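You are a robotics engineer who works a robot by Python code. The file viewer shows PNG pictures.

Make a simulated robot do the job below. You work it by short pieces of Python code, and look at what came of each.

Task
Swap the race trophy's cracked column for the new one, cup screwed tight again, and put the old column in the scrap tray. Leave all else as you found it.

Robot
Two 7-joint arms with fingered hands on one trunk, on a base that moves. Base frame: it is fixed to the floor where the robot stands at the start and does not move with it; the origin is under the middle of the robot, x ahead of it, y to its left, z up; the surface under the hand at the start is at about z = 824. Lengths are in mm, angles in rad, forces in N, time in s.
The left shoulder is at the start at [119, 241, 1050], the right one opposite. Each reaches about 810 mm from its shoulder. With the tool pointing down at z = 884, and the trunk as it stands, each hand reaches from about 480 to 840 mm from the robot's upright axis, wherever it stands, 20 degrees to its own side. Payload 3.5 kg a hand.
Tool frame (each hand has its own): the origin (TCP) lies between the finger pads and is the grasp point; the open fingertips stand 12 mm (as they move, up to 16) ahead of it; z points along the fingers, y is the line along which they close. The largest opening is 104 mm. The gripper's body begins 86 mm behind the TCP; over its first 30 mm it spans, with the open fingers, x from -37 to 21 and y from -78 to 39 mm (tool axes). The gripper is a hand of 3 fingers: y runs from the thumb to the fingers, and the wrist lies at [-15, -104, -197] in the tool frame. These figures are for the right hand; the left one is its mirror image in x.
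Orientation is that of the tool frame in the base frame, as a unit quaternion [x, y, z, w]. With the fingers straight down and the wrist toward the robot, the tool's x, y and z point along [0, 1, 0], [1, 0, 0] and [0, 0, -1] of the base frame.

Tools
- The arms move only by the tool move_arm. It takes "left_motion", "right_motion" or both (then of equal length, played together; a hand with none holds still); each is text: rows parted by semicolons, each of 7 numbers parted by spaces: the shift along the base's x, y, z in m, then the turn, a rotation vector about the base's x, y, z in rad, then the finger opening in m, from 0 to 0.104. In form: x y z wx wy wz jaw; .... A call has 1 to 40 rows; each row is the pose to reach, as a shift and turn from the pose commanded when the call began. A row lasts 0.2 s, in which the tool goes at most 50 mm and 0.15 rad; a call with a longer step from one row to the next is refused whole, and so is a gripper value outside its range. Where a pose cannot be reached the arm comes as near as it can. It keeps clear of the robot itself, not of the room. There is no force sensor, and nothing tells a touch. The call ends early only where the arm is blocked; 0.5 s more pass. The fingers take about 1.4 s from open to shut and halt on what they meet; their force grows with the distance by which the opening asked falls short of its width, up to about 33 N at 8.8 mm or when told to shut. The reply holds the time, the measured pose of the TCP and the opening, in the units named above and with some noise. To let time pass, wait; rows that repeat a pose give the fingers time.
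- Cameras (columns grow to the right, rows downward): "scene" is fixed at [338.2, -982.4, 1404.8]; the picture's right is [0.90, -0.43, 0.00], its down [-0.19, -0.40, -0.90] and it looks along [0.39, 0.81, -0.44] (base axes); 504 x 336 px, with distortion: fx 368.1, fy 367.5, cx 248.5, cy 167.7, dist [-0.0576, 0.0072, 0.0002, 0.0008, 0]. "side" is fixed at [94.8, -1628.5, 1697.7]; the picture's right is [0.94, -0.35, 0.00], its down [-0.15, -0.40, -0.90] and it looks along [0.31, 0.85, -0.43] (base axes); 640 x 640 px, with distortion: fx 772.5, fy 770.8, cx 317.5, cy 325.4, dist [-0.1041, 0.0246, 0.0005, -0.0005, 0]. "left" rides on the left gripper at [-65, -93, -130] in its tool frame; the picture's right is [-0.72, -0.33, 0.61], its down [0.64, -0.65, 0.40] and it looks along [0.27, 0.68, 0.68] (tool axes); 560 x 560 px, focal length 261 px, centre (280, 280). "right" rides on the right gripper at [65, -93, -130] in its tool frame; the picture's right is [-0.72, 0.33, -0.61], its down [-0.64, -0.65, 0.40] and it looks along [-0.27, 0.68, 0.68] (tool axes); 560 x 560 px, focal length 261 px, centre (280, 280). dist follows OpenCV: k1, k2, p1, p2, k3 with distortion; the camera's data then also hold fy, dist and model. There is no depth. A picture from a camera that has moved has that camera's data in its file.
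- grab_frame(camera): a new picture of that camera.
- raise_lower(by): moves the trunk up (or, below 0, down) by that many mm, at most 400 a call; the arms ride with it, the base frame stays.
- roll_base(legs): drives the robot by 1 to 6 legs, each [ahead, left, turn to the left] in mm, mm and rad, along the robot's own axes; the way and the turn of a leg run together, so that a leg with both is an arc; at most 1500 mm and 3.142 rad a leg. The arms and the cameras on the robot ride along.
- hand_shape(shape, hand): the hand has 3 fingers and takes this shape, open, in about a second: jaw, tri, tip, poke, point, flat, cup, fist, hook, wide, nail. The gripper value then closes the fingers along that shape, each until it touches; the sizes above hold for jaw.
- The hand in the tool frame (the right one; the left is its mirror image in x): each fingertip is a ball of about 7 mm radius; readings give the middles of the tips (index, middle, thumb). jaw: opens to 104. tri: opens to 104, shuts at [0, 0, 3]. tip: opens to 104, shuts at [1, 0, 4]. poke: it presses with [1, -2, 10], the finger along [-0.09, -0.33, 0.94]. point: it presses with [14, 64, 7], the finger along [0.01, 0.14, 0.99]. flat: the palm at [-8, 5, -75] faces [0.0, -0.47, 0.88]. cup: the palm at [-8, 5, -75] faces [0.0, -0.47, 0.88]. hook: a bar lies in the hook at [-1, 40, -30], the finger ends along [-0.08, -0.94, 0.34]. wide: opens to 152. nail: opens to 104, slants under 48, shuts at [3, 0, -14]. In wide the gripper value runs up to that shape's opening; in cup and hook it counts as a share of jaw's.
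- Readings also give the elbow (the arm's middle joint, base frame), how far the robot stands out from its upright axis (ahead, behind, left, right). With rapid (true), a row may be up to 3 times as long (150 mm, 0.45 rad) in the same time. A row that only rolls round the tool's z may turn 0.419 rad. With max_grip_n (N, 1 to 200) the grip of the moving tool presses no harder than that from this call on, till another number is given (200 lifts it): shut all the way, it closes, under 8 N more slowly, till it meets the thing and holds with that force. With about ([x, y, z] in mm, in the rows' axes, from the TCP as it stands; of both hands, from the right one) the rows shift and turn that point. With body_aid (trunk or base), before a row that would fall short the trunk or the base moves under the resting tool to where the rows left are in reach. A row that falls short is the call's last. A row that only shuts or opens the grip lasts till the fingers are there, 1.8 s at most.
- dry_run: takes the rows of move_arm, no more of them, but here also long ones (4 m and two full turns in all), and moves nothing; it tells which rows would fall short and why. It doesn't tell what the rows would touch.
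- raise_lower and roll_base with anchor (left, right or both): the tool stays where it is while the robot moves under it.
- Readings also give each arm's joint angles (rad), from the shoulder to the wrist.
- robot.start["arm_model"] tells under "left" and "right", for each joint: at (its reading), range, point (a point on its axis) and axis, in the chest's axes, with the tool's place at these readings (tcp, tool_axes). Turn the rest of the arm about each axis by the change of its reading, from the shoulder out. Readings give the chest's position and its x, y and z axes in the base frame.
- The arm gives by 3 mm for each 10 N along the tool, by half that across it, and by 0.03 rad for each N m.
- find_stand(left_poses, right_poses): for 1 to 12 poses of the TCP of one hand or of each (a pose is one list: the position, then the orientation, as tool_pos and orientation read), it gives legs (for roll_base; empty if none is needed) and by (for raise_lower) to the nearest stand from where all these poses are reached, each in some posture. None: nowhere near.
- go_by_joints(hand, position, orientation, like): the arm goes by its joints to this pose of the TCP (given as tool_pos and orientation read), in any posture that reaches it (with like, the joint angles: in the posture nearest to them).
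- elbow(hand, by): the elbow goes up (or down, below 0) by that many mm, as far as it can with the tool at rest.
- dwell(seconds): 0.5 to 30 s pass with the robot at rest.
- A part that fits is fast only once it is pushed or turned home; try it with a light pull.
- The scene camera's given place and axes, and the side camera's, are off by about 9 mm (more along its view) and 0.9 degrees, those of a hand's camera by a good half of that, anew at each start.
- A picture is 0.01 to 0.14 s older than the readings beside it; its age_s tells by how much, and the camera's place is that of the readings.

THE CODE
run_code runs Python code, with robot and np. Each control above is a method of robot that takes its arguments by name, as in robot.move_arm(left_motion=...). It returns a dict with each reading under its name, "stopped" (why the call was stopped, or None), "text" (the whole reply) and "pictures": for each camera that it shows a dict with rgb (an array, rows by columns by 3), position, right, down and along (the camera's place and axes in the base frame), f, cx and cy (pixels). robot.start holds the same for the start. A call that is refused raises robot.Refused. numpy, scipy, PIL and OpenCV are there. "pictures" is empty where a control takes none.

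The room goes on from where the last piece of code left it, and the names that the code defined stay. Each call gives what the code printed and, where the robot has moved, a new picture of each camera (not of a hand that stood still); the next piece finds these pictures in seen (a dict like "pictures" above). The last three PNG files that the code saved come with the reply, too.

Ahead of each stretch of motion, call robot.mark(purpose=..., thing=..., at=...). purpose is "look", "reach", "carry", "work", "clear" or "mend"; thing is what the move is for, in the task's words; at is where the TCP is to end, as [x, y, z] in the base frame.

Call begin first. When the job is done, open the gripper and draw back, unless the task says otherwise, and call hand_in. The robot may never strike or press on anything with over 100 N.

Request:
begin()

```text
The code runs in /workdir/runs/start0.
t: 0.0
left_tool_pos: [518.1, 194.2, 1240.0]
left_orientation: [0.707, 0.707, 0.0, 0.0]
left_grip_width: 103.7
left_shape: jaw
left_fingertips: [[-6.0, 57.8, 2.7], [11.1, 59.0, 4.0], [-0.2, -59.6, 2.2]]
left_joint angles: [2.512, 0.539, -1.131, 1.365, 1.485, -2.011, 0.81]
left_elbow: [329.7, 373.7, 1227.3]
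right_tool_pos: [544.0, -192.0, 1241.4]
right_orientation: [0.707, 0.707, 0.0, -0.001]
right_grip_width: 103.6
right_shape: jaw
right_fingertips: [[5.3, 58.3, 2.3], [-10.3, 58.6, 3.6], [0.3, -58.1, 1.9]]
right_joint angles: [2.464, 0.473, -1.08, 1.253, 1.381, -2.011, 0.73]
right_elbow: [339.7, -354.7, 1223.5]
trunk travel left (down, up): [-150.0, 604.0]
robot x, y, heading: [2.3, -3.6, -0.001]
stands out: [619.0, 240.0, 449.0, 432.0]
chest position: [99.5, 0.3, 1055.2]
chest axes: [[0.9606, 0.0, -0.2779], [0.0, 1.0, 0.0], [0.2779, 0.0, 0.9606]]
at 0 s; pictures: scene, right, left, side
```

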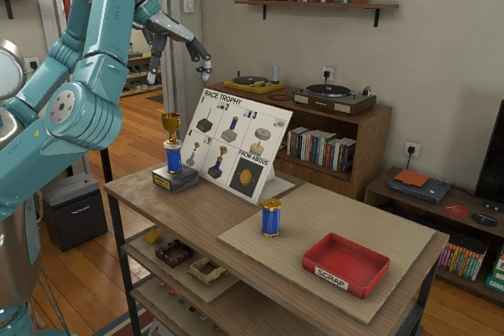

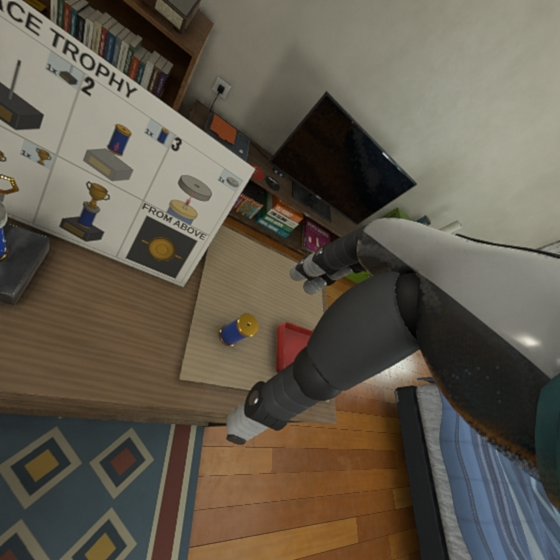

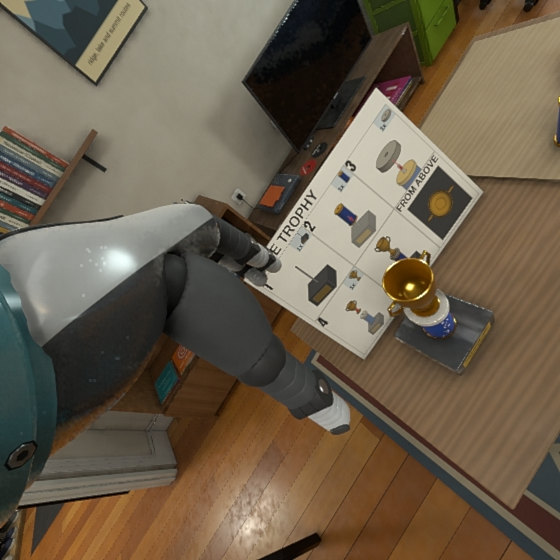

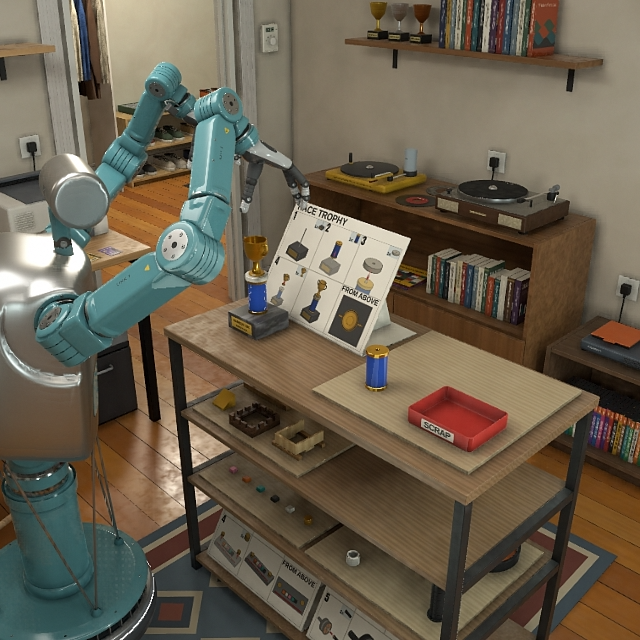

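```python
from PIL import Image
import cv2, json
S=robot.start
print(S.keys())
for k,p in S['pictures'].items():
    print(k,{a:(b if a!='rgb' else b.shape) for a,b in p.items()})
print(S['arm_model'])
def crop(p,box,s,name):
    im=Image.fromarray(p['rgb']).crop(box)
    im=im.resize((int(im.width*s),int(im.height*s)),Image.BICUBIC); im.save(name)
P=S['pictures']
crop(P['side'],(210,190,430,410),4.5,'a.png')
crop(P['left'],(250,80,510,390),3.5,'b.png')
crop(P['right'],(0,0,280,360),3,'c.png')
```

```text
dict_keys(['stopped', 'text', 't', 'left_tool_pos', 'left_orientation', 'left_grip_width', 'left_shape', 'left_fingertips', 'left_joint angles', 'left_elbow', 'right_tool_pos', 'right_orientation', 'right_grip_width', 'right_shape', 'right_fingertips', 'right_joint angles', 'right_elbow', 'trunk travel left (down, up)', 'robot x, y, heading', 'stands out', 'chest position', 'chest axes', 'pictures', 'arm_model'])
scene {'position': array([ 338.2, -982.4, 1404.8]), 'right': array([ 0.9019, -0.432 ,  0.    ]), 'down': array([-0.191 , -0.3988, -0.8969]), 'along': array([ 0.3875,  0.8089, -0.4422]), 'f': 368.1, 'cx': 248.5, 'cy': 167.7, 'fy': 367.5, 'dist': array([-0.0576,  0.0072,  0.0002,  0.0008,  0.    ]), 'model': 'radial', 'age_s': 0.042, 'rgb': (336, 504, 3)}
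right {'position': array([ 450.4, -126.9, 1370.7]), 'right': array([ 0.326 , -0.7192,  0.6136]), 'down': array([-0.6536, -0.6404, -0.4033]), 'along': array([ 0.683 , -0.2695, -0.6789]), 'f': 261.1, 'cx': 280.0, 'cy': 280.0, 'age_s': 0.026, 'rgb': (560, 560, 3)}
left {'position': array([ 425.3,  128.4, 1371.4]), 'right': array([-0.3267, -0.7191, -0.6134]), 'down': array([-0.6528,  0.641 , -0.4038]), 'along': array([ 0.6835,  0.2684, -0.6788]), 'f': 261.1, 'cx': 280.0, 'cy': 280.0, 'age_s': 0.03, 'rgb': (560, 560, 3)}
side {'position': array([   94.8, -1628.5,  1697.7]), 'right': array([ 0.9371, -0.349 ,  0.    ]), 'down': array([-0.1507, -0.4047, -0.902 ]), 'along': array([ 0.3148,  0.8453, -0.4318]), 'f': 772.5, 'cx': 317.5, 'cy': 325.4, 'fy': 770.8, 'dist': array([-0.1041,  0.0246,  0.0005, -0.0005,  0.    ]), 'model': 'radial', 'age_s': 0.022, 'rgb': (640, 640, 3)}
{'left': {'at': [2.51153, 0.53861, -1.13115, 1.36397, 1.48528, -2.0101, 0.80896], 'range': [[-1.15192, 2.96706], [-0.40143, 2.56563], [-2.56563, 2.56563], [0.03491, 2.51327], [-2.86234, 2.86234], [-2.00713, 2.00713], [-3.00197, 3.00197]], 'point': [[20.0, 173.5, 0.0], [20.0, 240.5, 0.0], [65.8, 286.9, 62.8], [170.5, 372.9, 227.2], [188.3, 333.6, 310.2], [194.9, 209.6, 453.1], [238.9, 209.6, 420.1]], 'axis': [[0.0, -1.0, 0.0], [-0.808, 0.0, 0.5892], [-0.5058, -0.513, -0.6935], [0.8598, -0.3653, -0.3568], [-0.035, 0.6549, -0.7549], [-0.4342, -0.6903, -0.5787], [-0.7998, -0.0001, 0.6003]], 'slides': [False, False, False, False, False, False, False], 'tcp': [350.0, 194.5, 292.6], 'tool_axes': [[-0.0002, 1.0, -0.0001], [0.9607, 0.0002, 0.2775], [0.2775, 0.0, -0.9607]]}, 'right': {'at': [2.46458, 0.47281, -1.08053, 1.25262, 1.38021, -2.0101, 0.72972], 'range': [[-1.15192, 2.96706], [-0.40143, 2.56563], [-2.56563,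 2.56563], [0.03491, 2.51327], [-2.86234, 2.86234], [-2.00713, 2.00713], [-3.00197, 3.00197]], 'point': [[20.0, -173.5, 0.0], [20.0, -240.5, 0.0], [70.5, -281.7, 62.8], [184.9, -355.3, 226.7], [207.0, -321.0, 311.0], [219.3, -206.8, 461.5], [263.3, -206.8, 428.4]], 'axis': [[0.0, -1.0, 0.0], [0.7794, 0.0, -0.6265], [0.5578, -0.4555, 0.6939], [-0.822, -0.4192, 0.3856], [0.065, 0.6035, 0.7947], [0.3998, -0.7454, 0.5333], [0.7998, -0.0004, -0.6002]], 'slides': [False, False, False, False, False, False, False], 'tcp': [374.4, -191.8, 301.0], 'tool_axes': [[0.0005, 1.0, -0.0001], [0.9607, -0.0004, 0.2776], [0.2776, -0.0002, -0.9607]]}}
at 0 s; pictures: a.png, b.png, c.png
```

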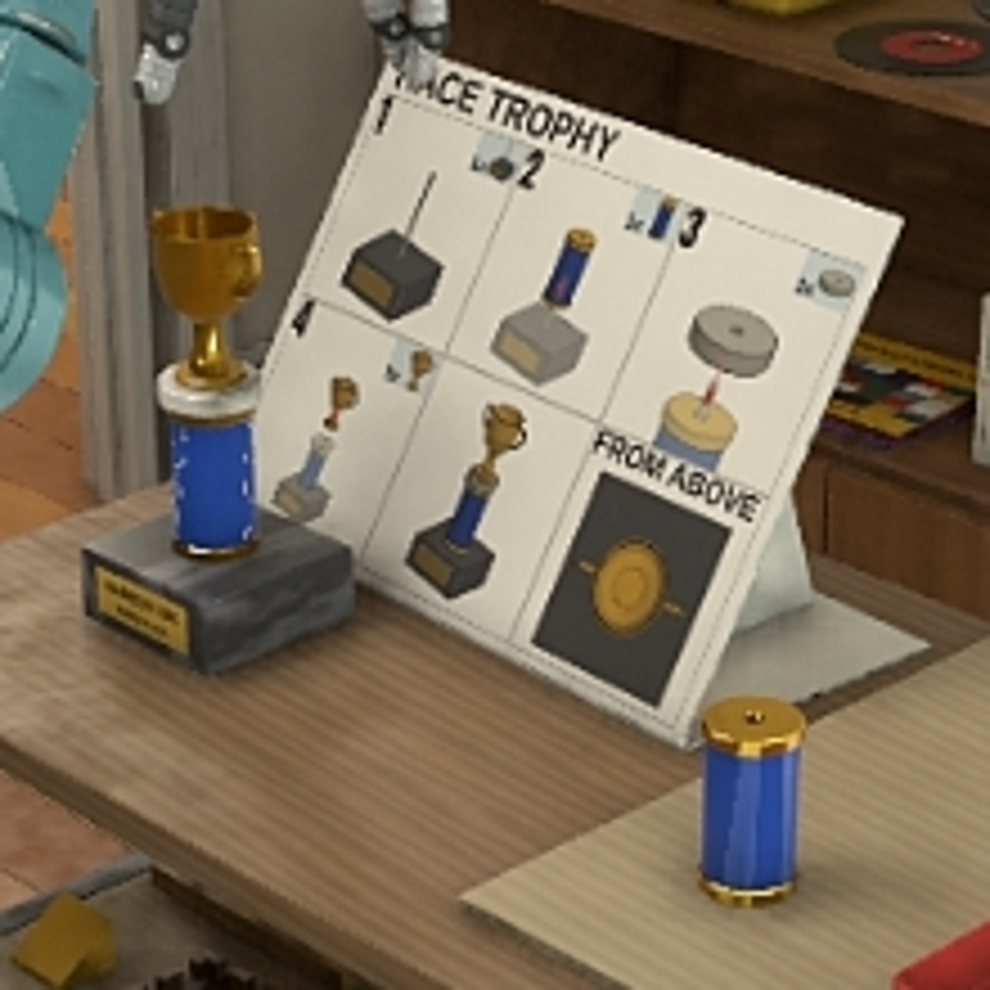

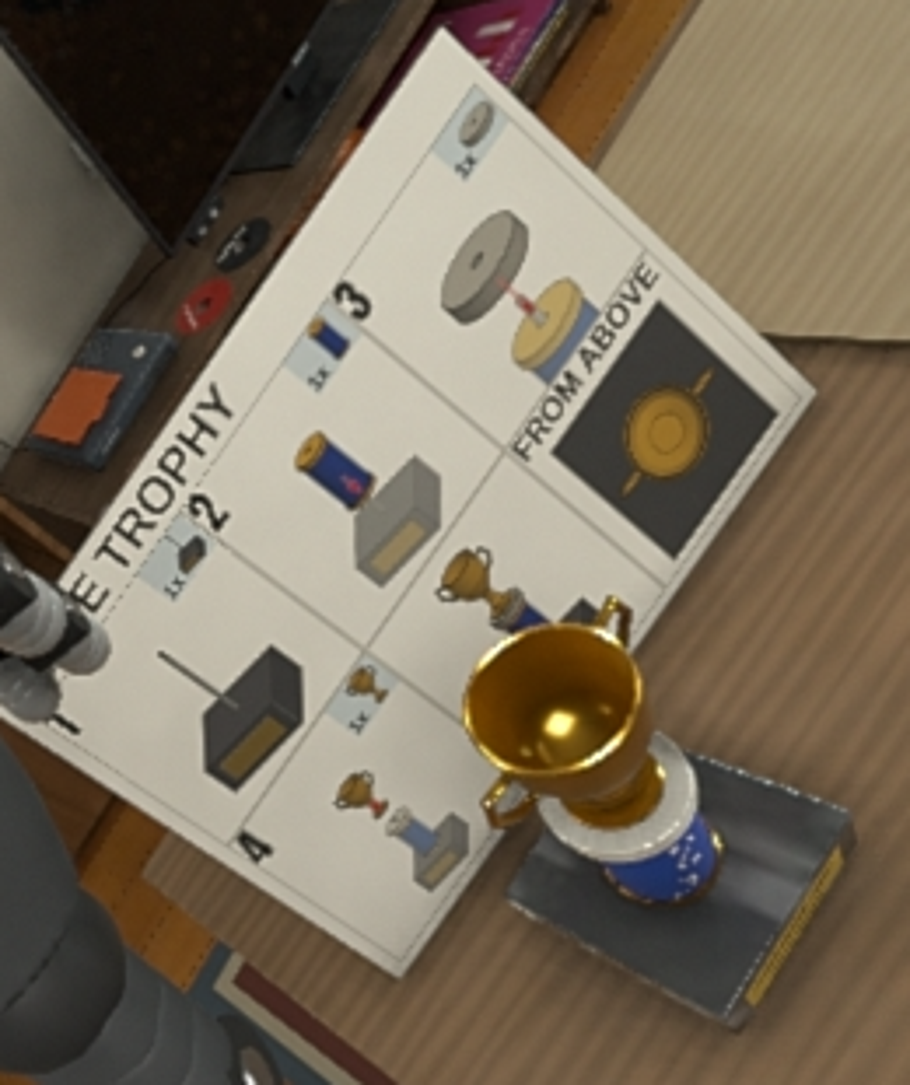

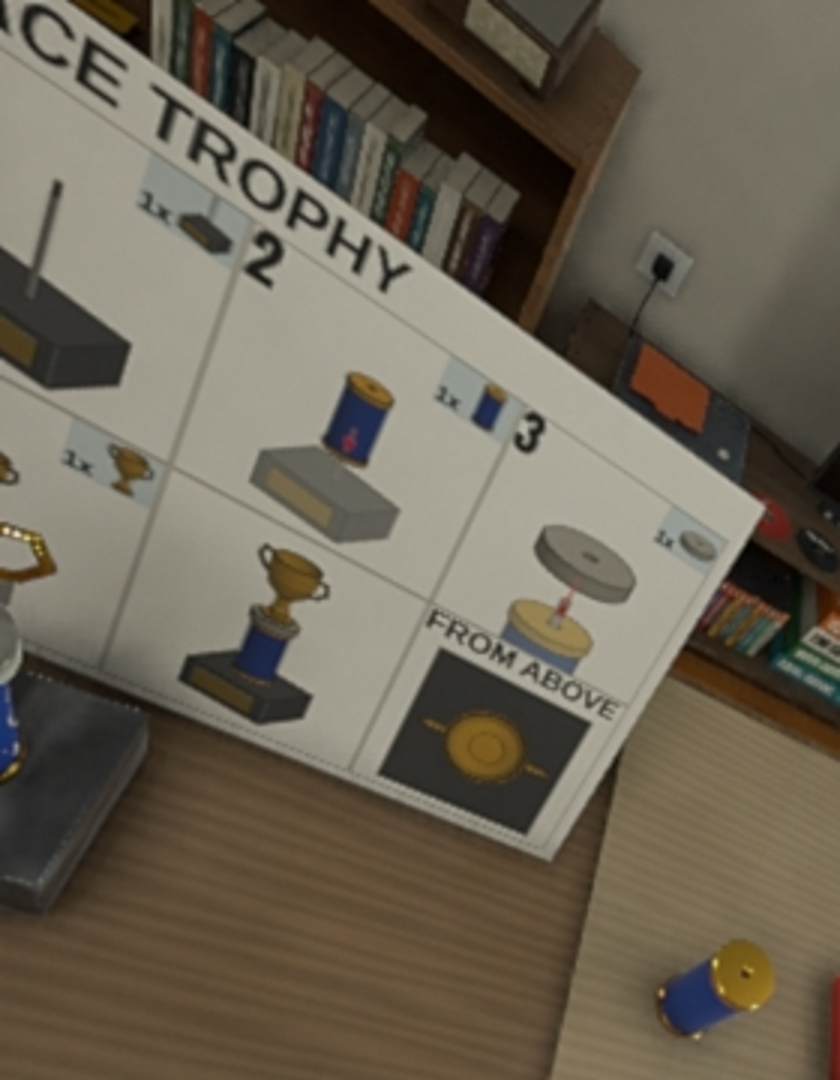

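```python
from scipy.spatial.transform import Rotation as Rot
from scipy.optimize import least_squares
def grab(cam,n=6):
    ps=[robot.grab_frame(camera=cam) for i in range(n)]
    ps=[p['pictures'][cam] if 'pictures' in p else p for p in ps]
    q=dict(ps[-1]); q['rgb']=np.clip(np.mean([p['rgb'].astype(float) for p in ps],0)+.5,0,255).astype(np.uint8)
    for k in ['position','right','down','along']: q[k]=np.mean([p[k] for p in ps],0)
    return q
A={c:grab(c) for c in ['scene','side','left','right']}
def proj(p,X):
    X=np.atleast_2d(np.array(X,float))-p['position']
    x=X@p['right']/(X@p['along']); y=X@p['down']/(X@p['along'])
    if 'dist' in p:
        k1,k2,p1,p2,k3=p['dist']; r2=x*x+y*y; f=1+k1*r2+k2*r2**2+k3*r2**3
        x,y=x*f+2*p1*x*y+p2*(r2+2*x*x), y*f+p1*(r2+2*y*y)+2*p2*x*y
    return np.c_[p['cx']+p['f']*x,p['cy']+p.get('fy',p['f'])*y]
def ray(p,uv):
    x=(uv[0]-p['cx'])/p['f']; y=(uv[1]-p['cy'])/p.get('fy',p['f'])
    if 'dist' in p:
        K=np.array([[p['f'],0,p['cx']],[0,p['fy'],p['cy']],[0,0,1]])
        x,y=cv2.undistortPoints(np.array([[uv]],float),K,np.array(p['dist']))[0,0]
    d=p['along']+x*p['right']+y*p['down']; return d/np.linalg.norm(d)
def onz(p,uv,z):
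    d=ray(p,uv); return p['position']+d*(z-p['position'][2])/d[2]
def tri(obs):
    M=np.zeros((3,3));b=np.zeros(3)
    for p,uv in obs:
        d=ray(p,uv);Q=np.eye(3)-np.outer(d,d);M+=Q;b+=Q@p['position']
    X=np.linalg.solve(M,b)
    return X,[np.round(proj(p,X)[0]-uv,1) for p,uv in obs]
from PIL import ImageDraw
def crop(p,box,s,name=None,pts=None,step=10,lines=None,gam=1.0):
    rgb=p['rgb']
    if gam!=1: rgb=(255*(rgb/255.)**gam).astype(np.uint8)
    im=Image.fromarray(rgb).crop(box)
    im=im.resize((int(im.width*s),int(im.height*s)),Image.BICUBIC)
    d=ImageDraw.Draw(im)
    T=lambda u,v:((u+.5-box[0])*s,(v+.5-box[1])*s)
    if step:
      for u in range((box[0]//step+1)*step,box[2],step):
        x=T(u,0)[0]; d.line([(x,0),(x,8)],fill=(0,255,0)); d.text((x+2,8),str(u),fill=(0,255,0))
      for v in range((box[1]//step+1)*step,box[3],step):
        y=T(0,v)[1]; d.line([(0,y),(8,y)],fill=(0,255,0)); d.text((10,y-5),str(v),fill=(0,255,0))
    if pts is not None:
        for u,v in pts:
            x,y=T(u,v); d.ellipse([x-1.5,y-1.5,x+1.5,y+1.5],fill=(255,0,255))
    if lines is not None:
        for L in lines: d.line([T(u,v) for u,v in L],fill=(0,255,255),width=1)
    if name: im.save(name)
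    return im
crop(A['side'],(215,225,305,345),9,'a.png')
crop(A['left'],(370,235,510,385),7,'b.png')
crop(A['scene'],(140,100,215,200),10,'c.png')
```

```text
at 0 s; pictures: a.png, b.png, c.png
```

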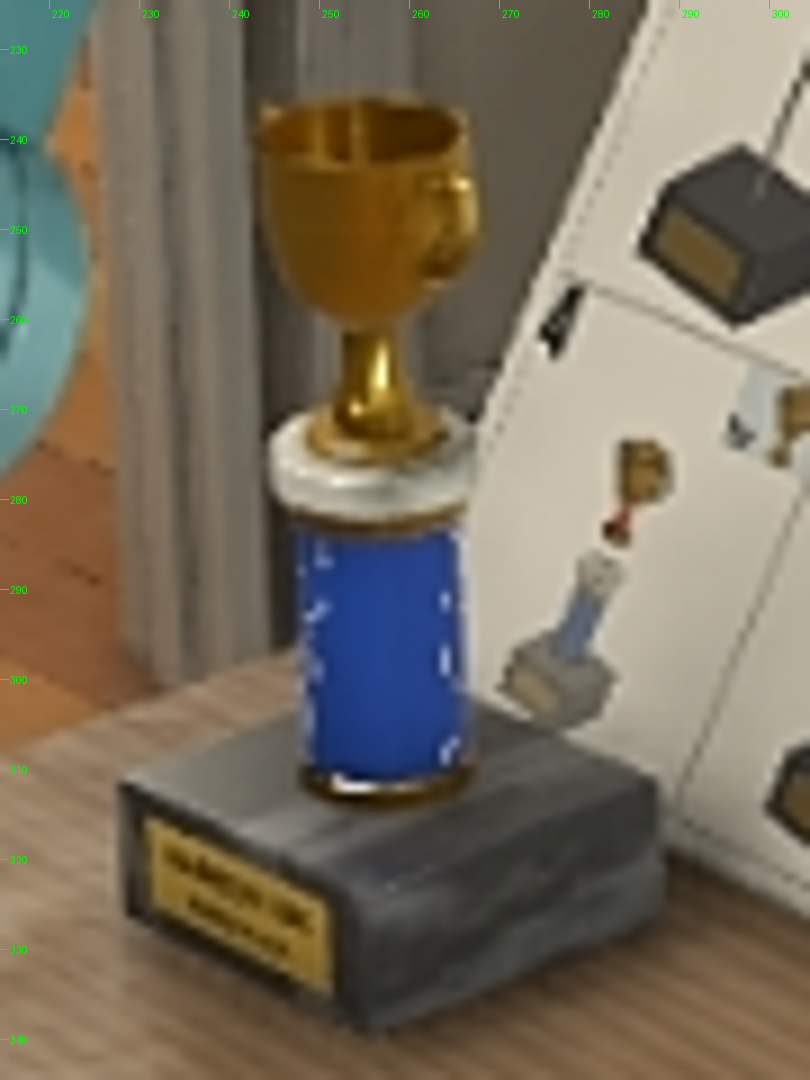

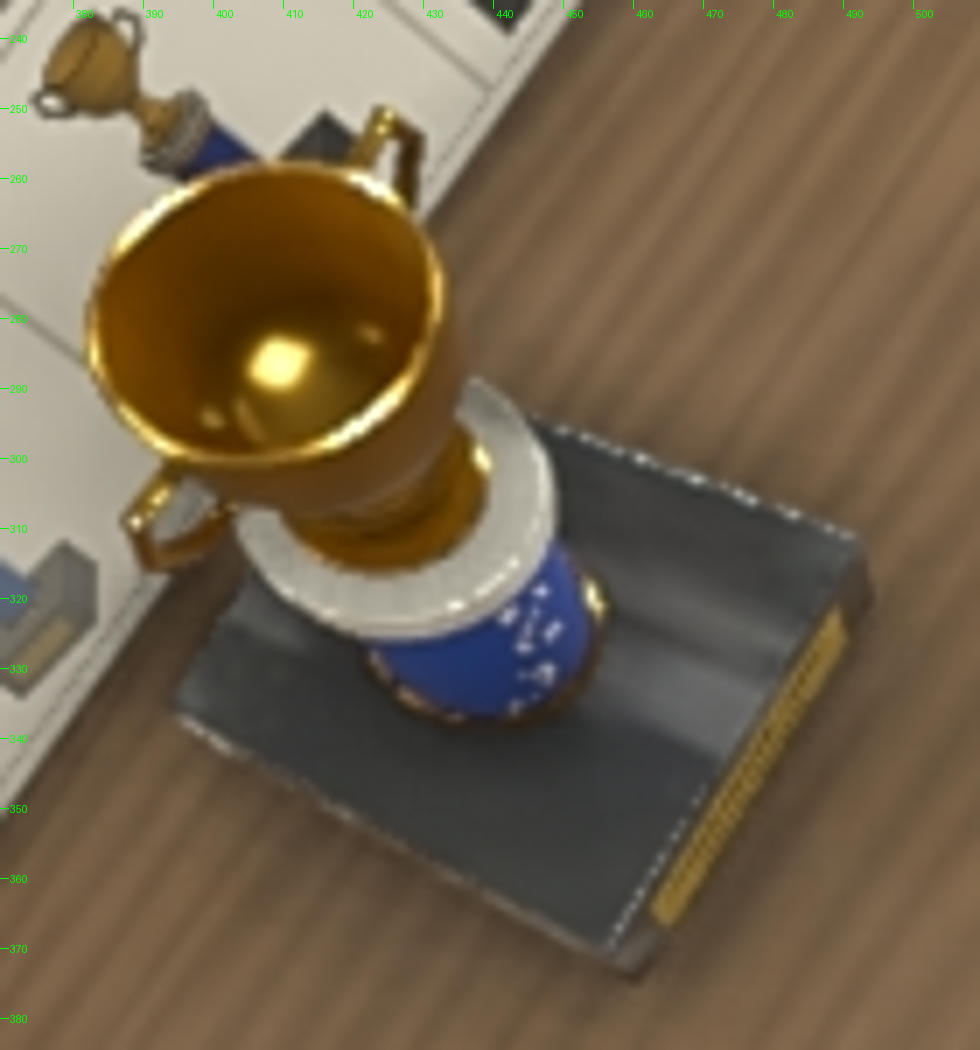

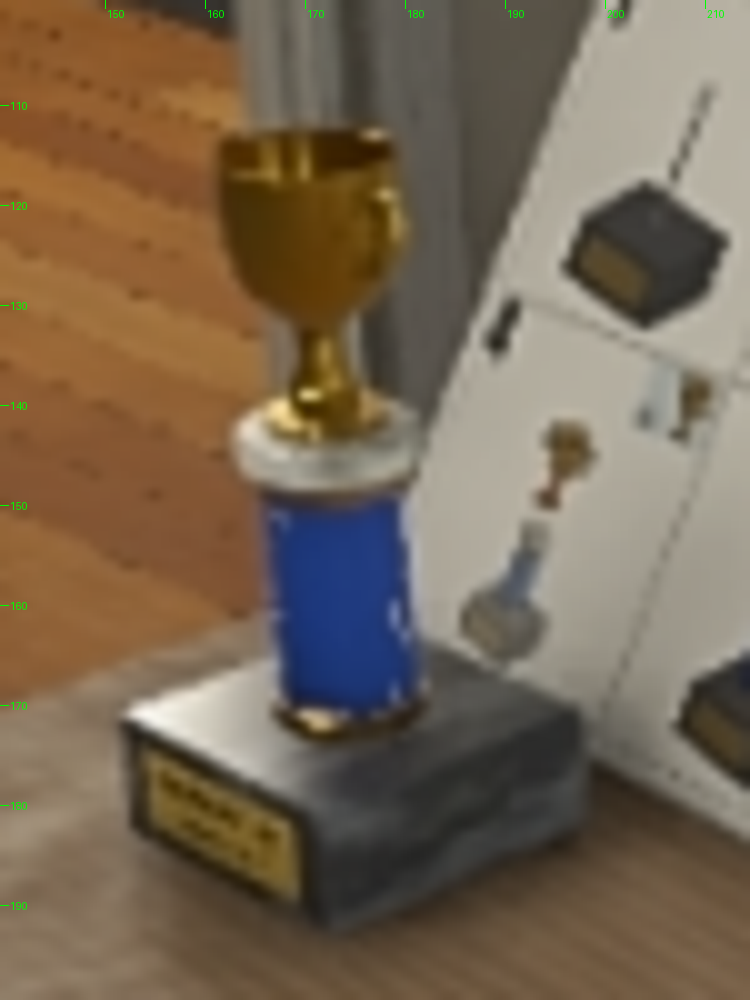

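```python
crop(A['side'],(300,320,520,480),5,'a.png')
crop(A['right'],(0,150,340,440),3.5,'b.png',step=20)
crop(A['scene'],(210,170,410,320),5.5,'c.png')
```

```text
at 0 s; pictures: a.png, b.png, c.png
```

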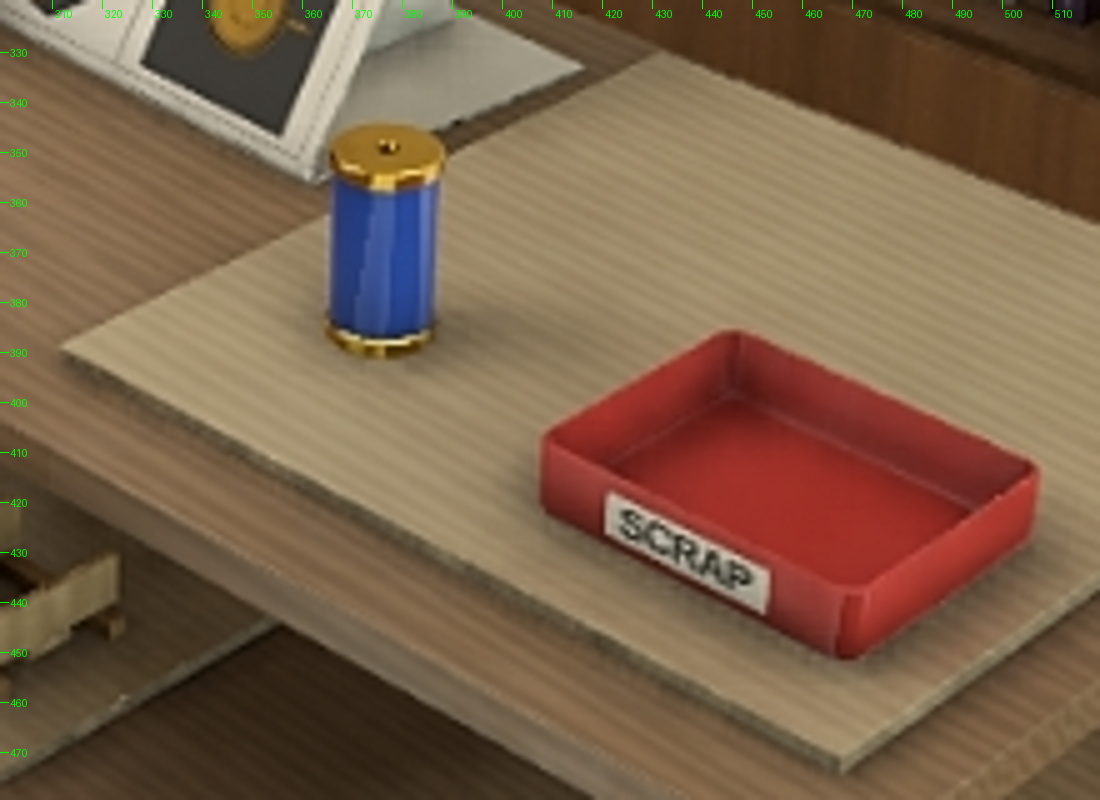

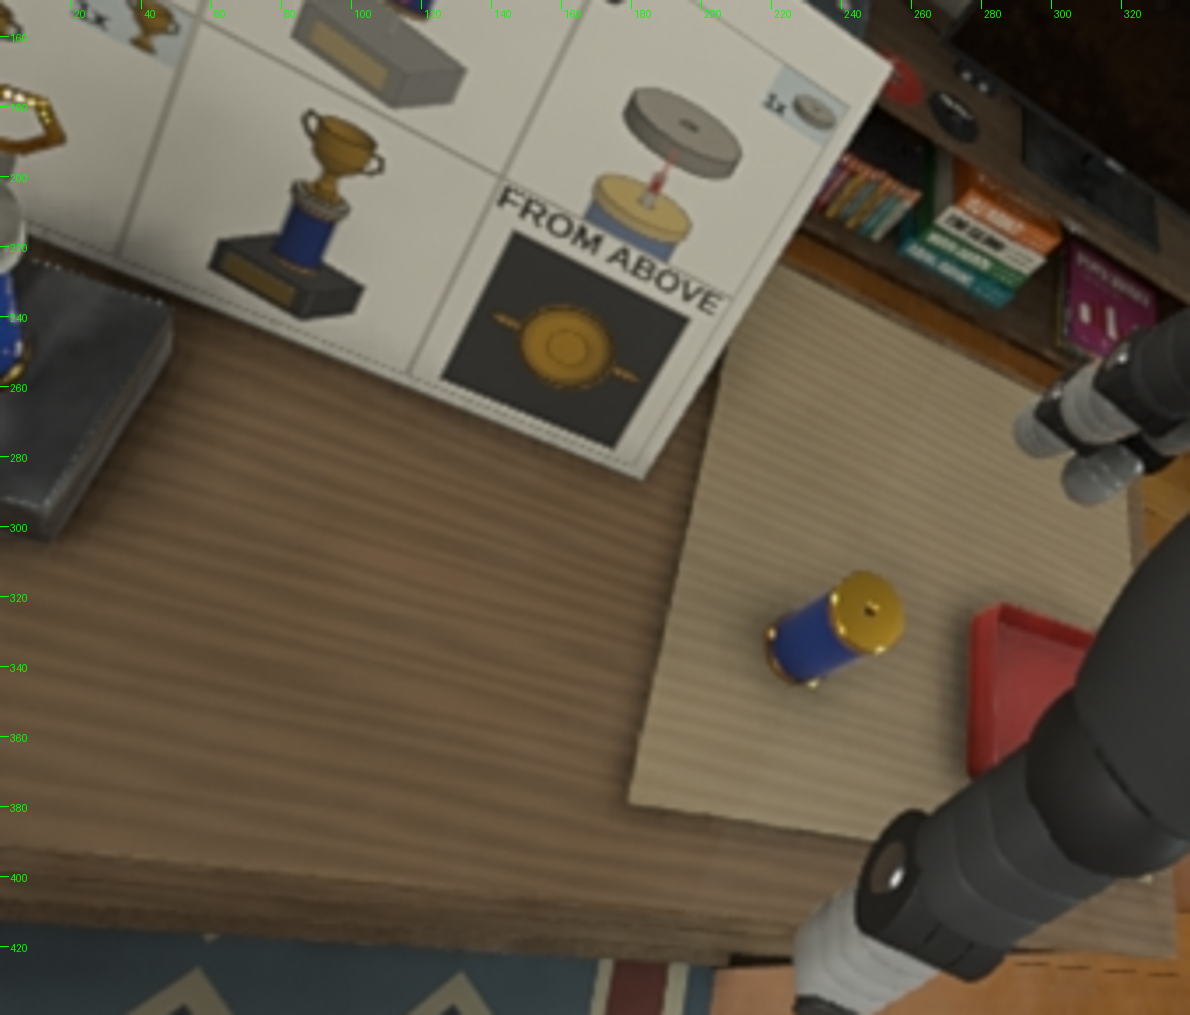

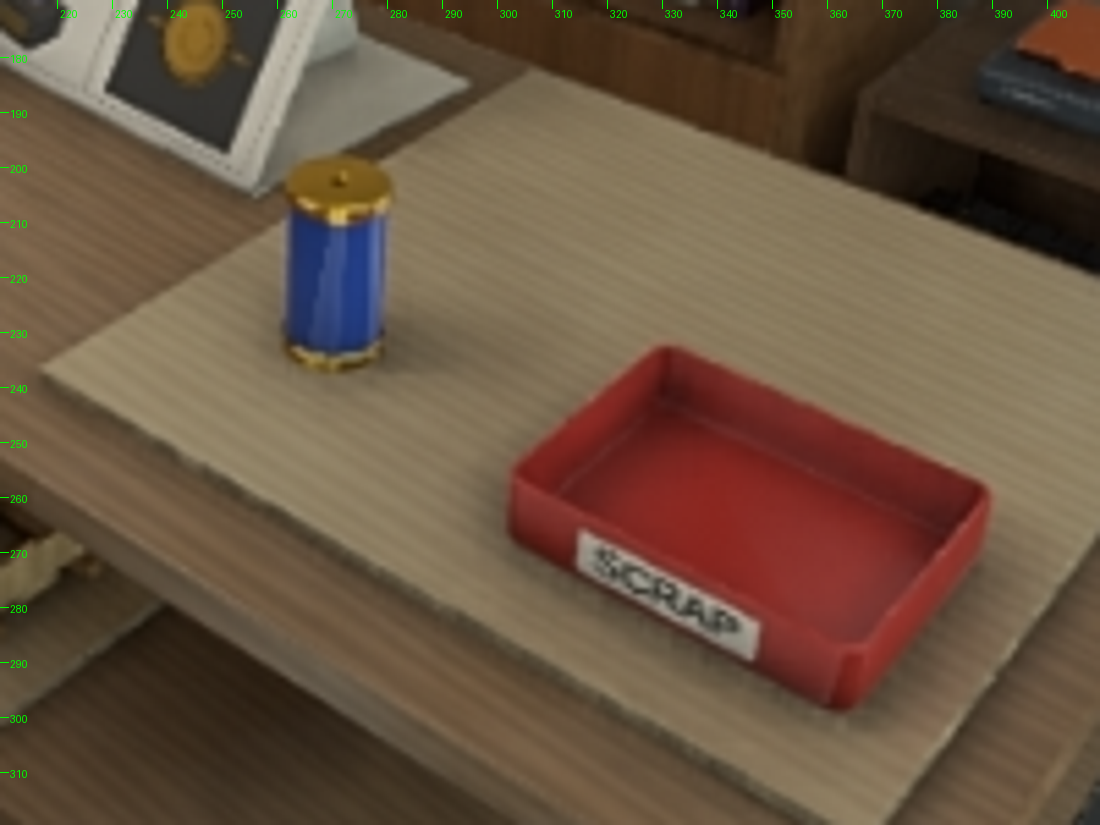

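```python
crop(A['side'],(255,185,425,365),6,'a.png')
crop(A['left'],(220,70,560,400),3.2,'b.png',step=20)
crop(A['scene'],(170,75,310,215),7.5,'c.png')
```

```text
at 0 s; pictures: a.png, b.png, c.png
```

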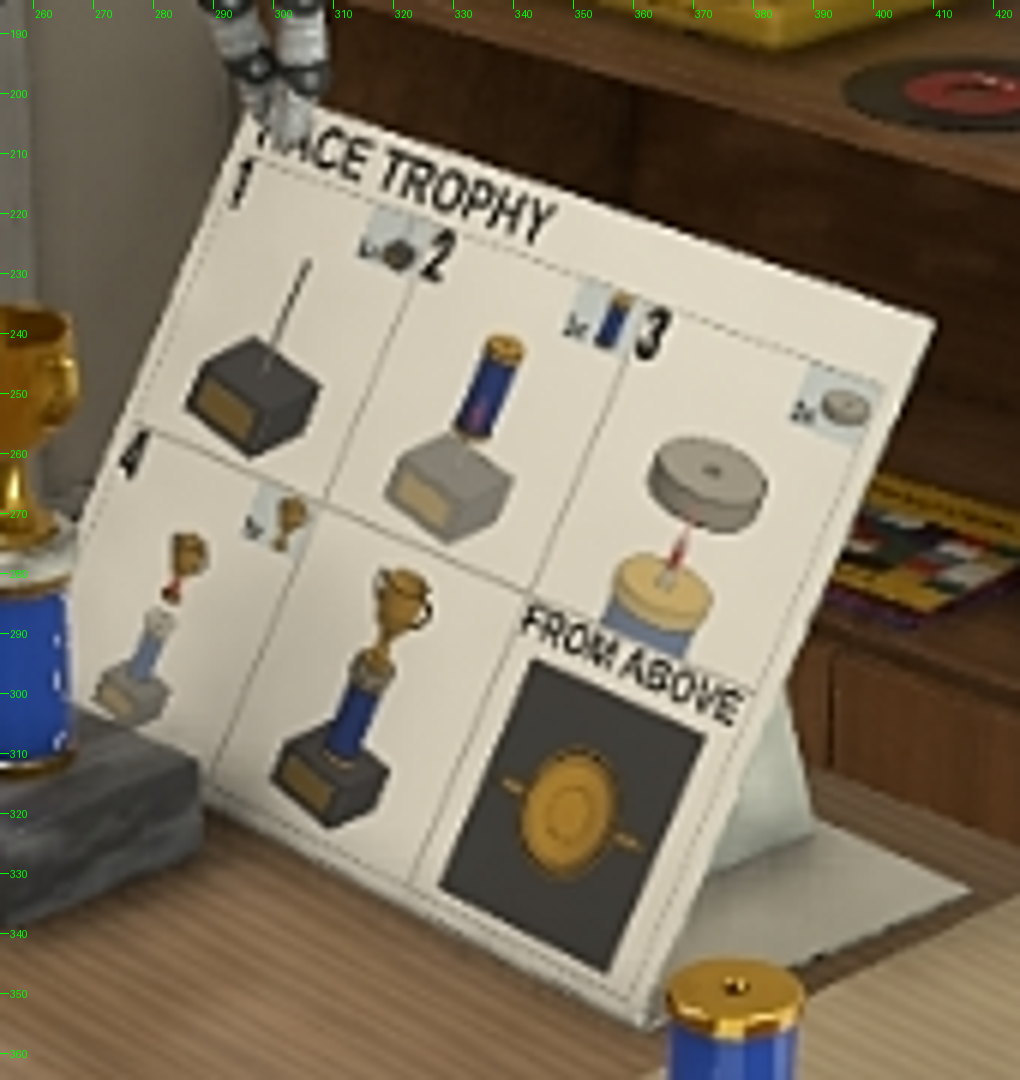

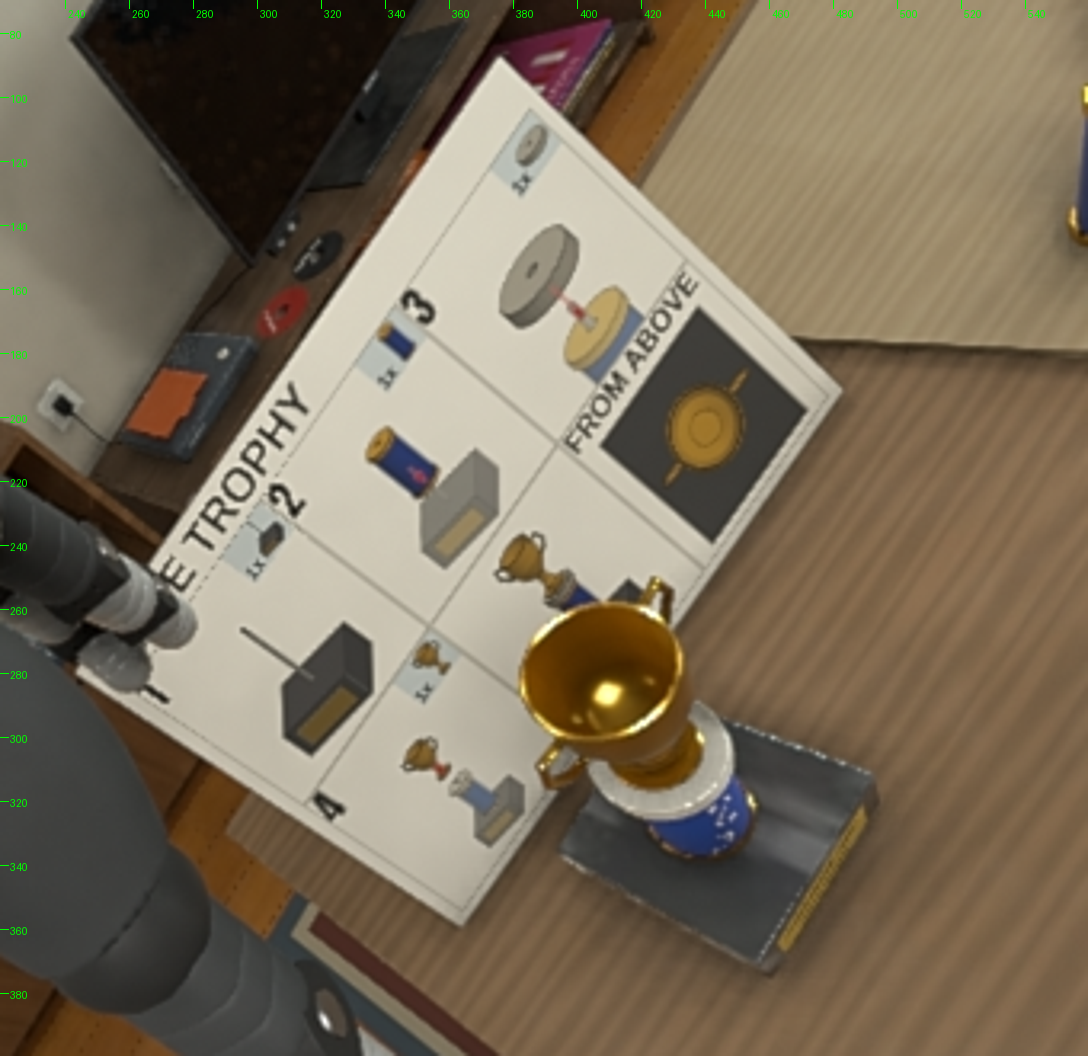

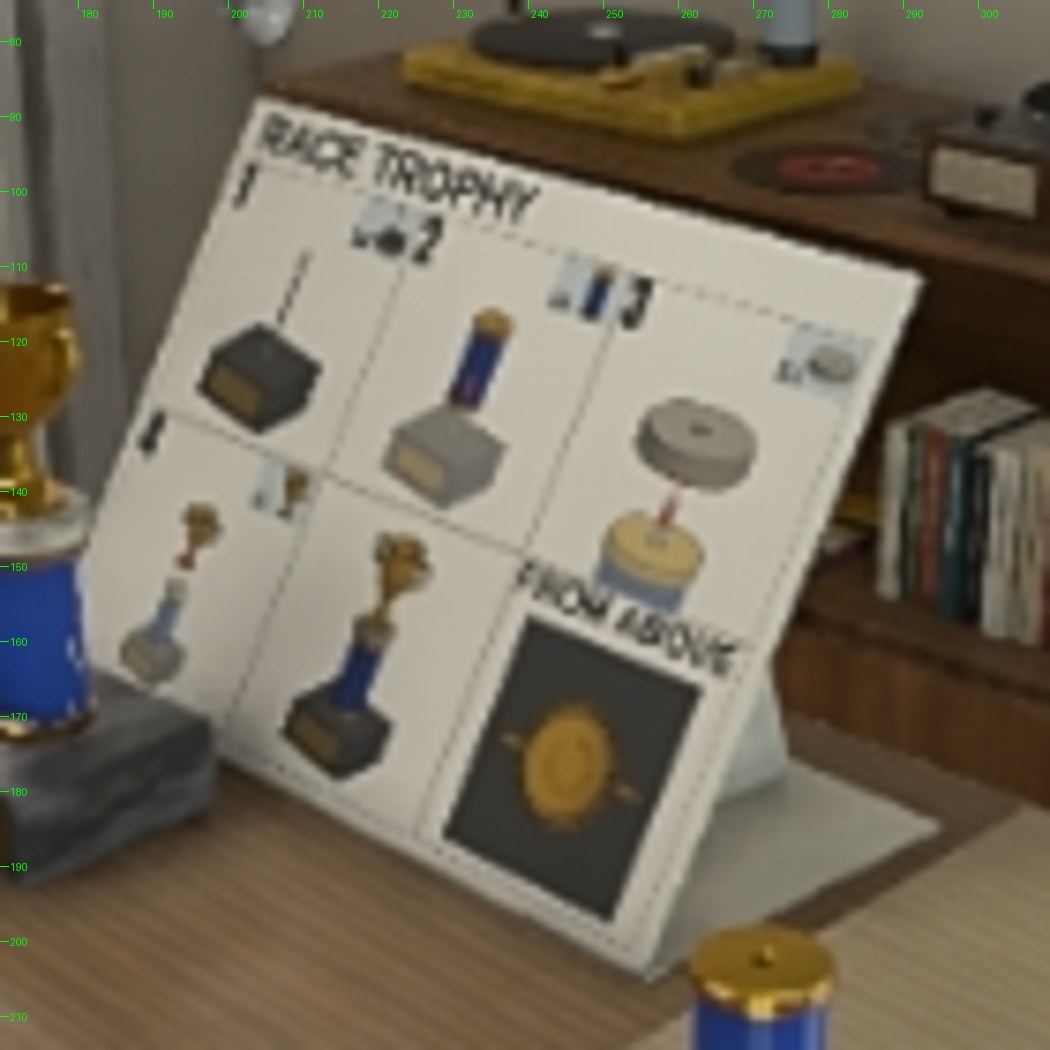

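```python
def cv(box0,s,x,y): return np.array([box0[0]+x/s-.5,box0[1]+y/s-.5])
O={}
def add(cam,b,s,**kw):
    for k,v in kw.items(): O.setdefault(k,{})[cam]=cv(b,s,*v)
add('side',(255,185),6,TL=(533,658),TR=(708,737),BR=(608,975),BL=(437,886),btr=(933,322),dh=(712,470),g23=(531,594),g12=(325,503),rt=(308,260))
add('left',(220,70),3.2,TL=(600,445),TR=(698,306),BR=(808,410),BL=(712,543),dh=(532,270),g23=(559,442),g12=(431,625),rt=(241,628),btr=(499,57),bbr=(843,391))
add('scene',(170,75),7.5,TL=(528,615),TR=(704,688),BR=(610,922),BL=(442,835),dh=(701,430),g23=(526,553),g12=(325,472),btr=(921,277))
add('right',(0,150),3.5,TL=(514,230),TR=(691,319),BR=(615,449),BL=(441,377),dh=(689,125),g23=(503,177),g12=(204,23),btr=(893,70),bbr=(643,479),ch=(871,609),mc=(629,802),bBR=(170,308),bFR=(42,503))
add('side',(300,320),5,ch=(387,148),mc=(60,347),t1=(735,328),t2=(1042,468),t3=(852,594),t4=(537,437),mc2=(843,762),mc3=(660,52))
add('scene',(210,170),5.5,ch=(339,180),mc=(42,371),t1=(668,342),t2=(995,488),t3=(857,655),t4=(506,474),mc3=(530,68))
add('right',(0,150),3.5,t1=(998,602))
add('side',(215,225),9,bFL=(119,785),bFR=(352,898),bBR=(658,783),cup=(362,130))
add('left',(370,235),7,bFL=(607,952),bFR=(858,540),cup=(266,312))
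add('scene',(140,100),10,bFL=(122,714),bFR=(318,815),bBR=(583,712),cup=(308,150))
O={k:v for k,v in O.items() if len(v)>1}
cams=['scene','side','left','right']
def adj(p,d):
    q=dict(p); R=Rot.from_rotvec(d[3:6]).as_matrix()
    q['position']=p['position']+d[:3]
    for k in ['right','down','along']: q[k]=R@p[k]
    return q
names=list(O)
X0=np.array([tri([(A[c],uv) for c,uv in O[k].items()])[0] for k in names])
def res(v):
    C={c:adj(A[c],v[6*i:6*i+6]) for i,c in enumerate(cams)}
    X=v[24:].reshape(-1,3); r=[]
    for k,x in zip(names,X):
        for c,uv in O[k].items(): r+=list((proj(C[c],x)[0]-uv)/0.4)
    for i,c in enumerate(cams):
        s=1 if i<2 else .55
        r+=list(v[6*i:6*i+3]/(6*s))+list(v[6*i+3:6*i+6]/(0.01*s))
    return np.array(r)
sol=least_squares(res,np.r_[np.zeros(24),X0.ravel()],loss='soft_l1',x_scale='jac')
np.set_printoptions(precision=3,suppress=True,linewidth=160)
print(sol.x[:24].reshape(4,6),np.sqrt(np.mean(sol.fun**2)))
C={c:adj(A[c],sol.x[6*i:6*i+6]) for i,c in enumerate(cams)}
D0={c:sol.x[6*i:6*i+6] for i,c in enumerate(cams)}
PT=dict(zip(names,sol.x[24:].reshape(-1,3)))
for k,x0 in zip(names,X0): print(k,PT[k].round(1),x0.round(1),[np.round(proj(C[c],PT[k])[0]-uv,1).tolist() for c,uv in O[k].items()])
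```

```text
[[ -1.408 -13.518   1.34    0.006  -0.014   0.001]
 [  1.777   4.603  -2.431  -0.005   0.005  -0.011]
 [  1.696   3.07   -1.205   0.005   0.001  -0.002]
 [ -1.843  -1.973   1.57   -0.005   0.001   0.009]] 0.5474616225947045
TL [788.3   0.8 922.7] [777.2  -1.2 931.2] [[-0.1, -0.0], [0.1, 0.3], [0.1, -0.2], [0.2, -0.0]]
TR [823.  -97.  922.2] [811.7 -97.  930.4] [[-0.1, 0.1], [0.0, -0.1], [0.1, 0.1], [-0.0, -0.1]]
BR [ 773.7 -114.4  832.8] [ 763.5 -114.1  841.8] [[-0.1, -0.1], [-0.0, -0.2], [0.2, 0.1], [-0.3, 0.1]]
BL [739.5 -16.1 833.5] [729.5 -17.5 842.7] [[0.2, -0.1], [0.1, 0.1], [0.0, -0.1], [-0.0, 0.0]]
btr [ 920.1  -89.4 1083.1] [ 906.7  -89.6 1088.9] [[0.1, 0.1], [0.2, -0.1], [0.1, 0.0], [-0.3, -0.3]]
dh [ 852.9  -31.3 1008.9] [ 840.6  -32.7 1016.1] [[0.0, 0.0], [-0.0, -0.0], [-0.0, -0.1], [-0.0, 0.1]]
g23 [794.6  19.  943.5] [783.5  16.7 951.7] [[-0.1, -0.0], [-0.2, 0.2], [-0.2, -0.1], [0.4, 0.2]]
g12 [750.1 146.1 943. ] [738.9 141.  952.3] [[-0.2, 0.2], [0.3, -0.1], [0.1, 0.2], [0.0, -0.6]]
rt [ 774.2  227.8 1027.3] [ 750.3  218.  1048.8] [[0.1, -0.2], [0.1, 0.1]]
bbr [ 777.1 -140.3  819.6] [ 767.4 -137.7  837.2] [[-0.1, -0.2], [-0.1, 0.2]]
ch [ 745.6 -289.   918.1] [ 736.3 -284.2  922.9] [[-0.1, 0.1], [0.0, -0.2], [0.2, 0.1]]
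mc [ 608.3 -250.4  825.6] [ 601.2 -245.   830.1] [[0.1, -0.1], [0.0, 0.2], [-0.2, -0.1]]
bBR [666.9  78.9 861. ] [658.   77.9 868. ] [[0.1, -0.1], [-0.1, 0.3], [-0.2, -0.2]]
bFR [566.2  35.7 863.9] [558.7  34.5 871.6] [[-0.0, 0.6], [1.0, -0.4], [-0.1, 0.2], [0.2, -0.1]]
t1 [ 860.5 -397.1  861.4] [ 849.8 -391.6  866.4] [[-0.1, 0.1], [-0.0, 0.1], [0.2, -0.2]]
t2 [ 920.  -541.6  862.3] [ 890.2 -553.9  884. ] [[0.1, -0.1], [-0.1, 0.1]]
t3 [ 801.  -592.1  863.5] [ 775.2 -603.4  886.1] [[0.0, -0.0], [-0.0, 0.0]]
t4 [ 741.  -445.9  862.5] [ 701.5 -487.   905.7] [[-0.1, 0.1], [0.1, -0.1]]
mc3 [1005.3  -71.1  816.7] [ 912.4 -189.3  893.5] [[-0.0, 0.1], [0.0, -0.1]]
bFL [524.4 135.8 861.5] [514.8 131.4 869.5] [[0.1, -0.2], [-0.0, -0.0], [-0.1, 0.4]]
cup [ 594.8  105.4 1058.7] [ 585.3  102.8 1064.6] [[-0.2, 0.2], [-0.1, -0.2], [-0.5, 0.1]]
at 0 s; pictures: none, as the robot has not moved
```

```python
def TR_(r,h): return np.array(r[h+'_tool_pos']),Rot.from_quat(r[h+'_orientation']).as_matrix()
def tips(r,h):
    t,R=TR_(r,h); return t+np.array(r[h+'_fingertips'])@R.T
tl,tr=tips(S,'left'),tips(S,'right')
ims=[crop(C['left'],(220,230,360,450),4.5,pts=proj(C['left'],tl)),crop(C['right'],(200,240,340,460),4.5,pts=proj(C['right'],tr))]
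def cat(ims,name):
    W=sum(i.width for i in ims);H=max(i.height for i in ims);o=Image.new('RGB',(W,H));x=0
    for i in ims:o.paste(i,(x,0));x+=i.width
    o.save(name)
cat(ims,'a.png')
crop(C['side'],(205,130,325,230),9,'b.png',pts=proj(C['side'],np.r_[tl,tr]))
crop(C['scene'],(120,0,230,100),9,'c.png',pts=proj(C['scene'],np.r_[tl,tr]))
```

```text
at 0 s; pictures: a.png, b.png, c.png
```

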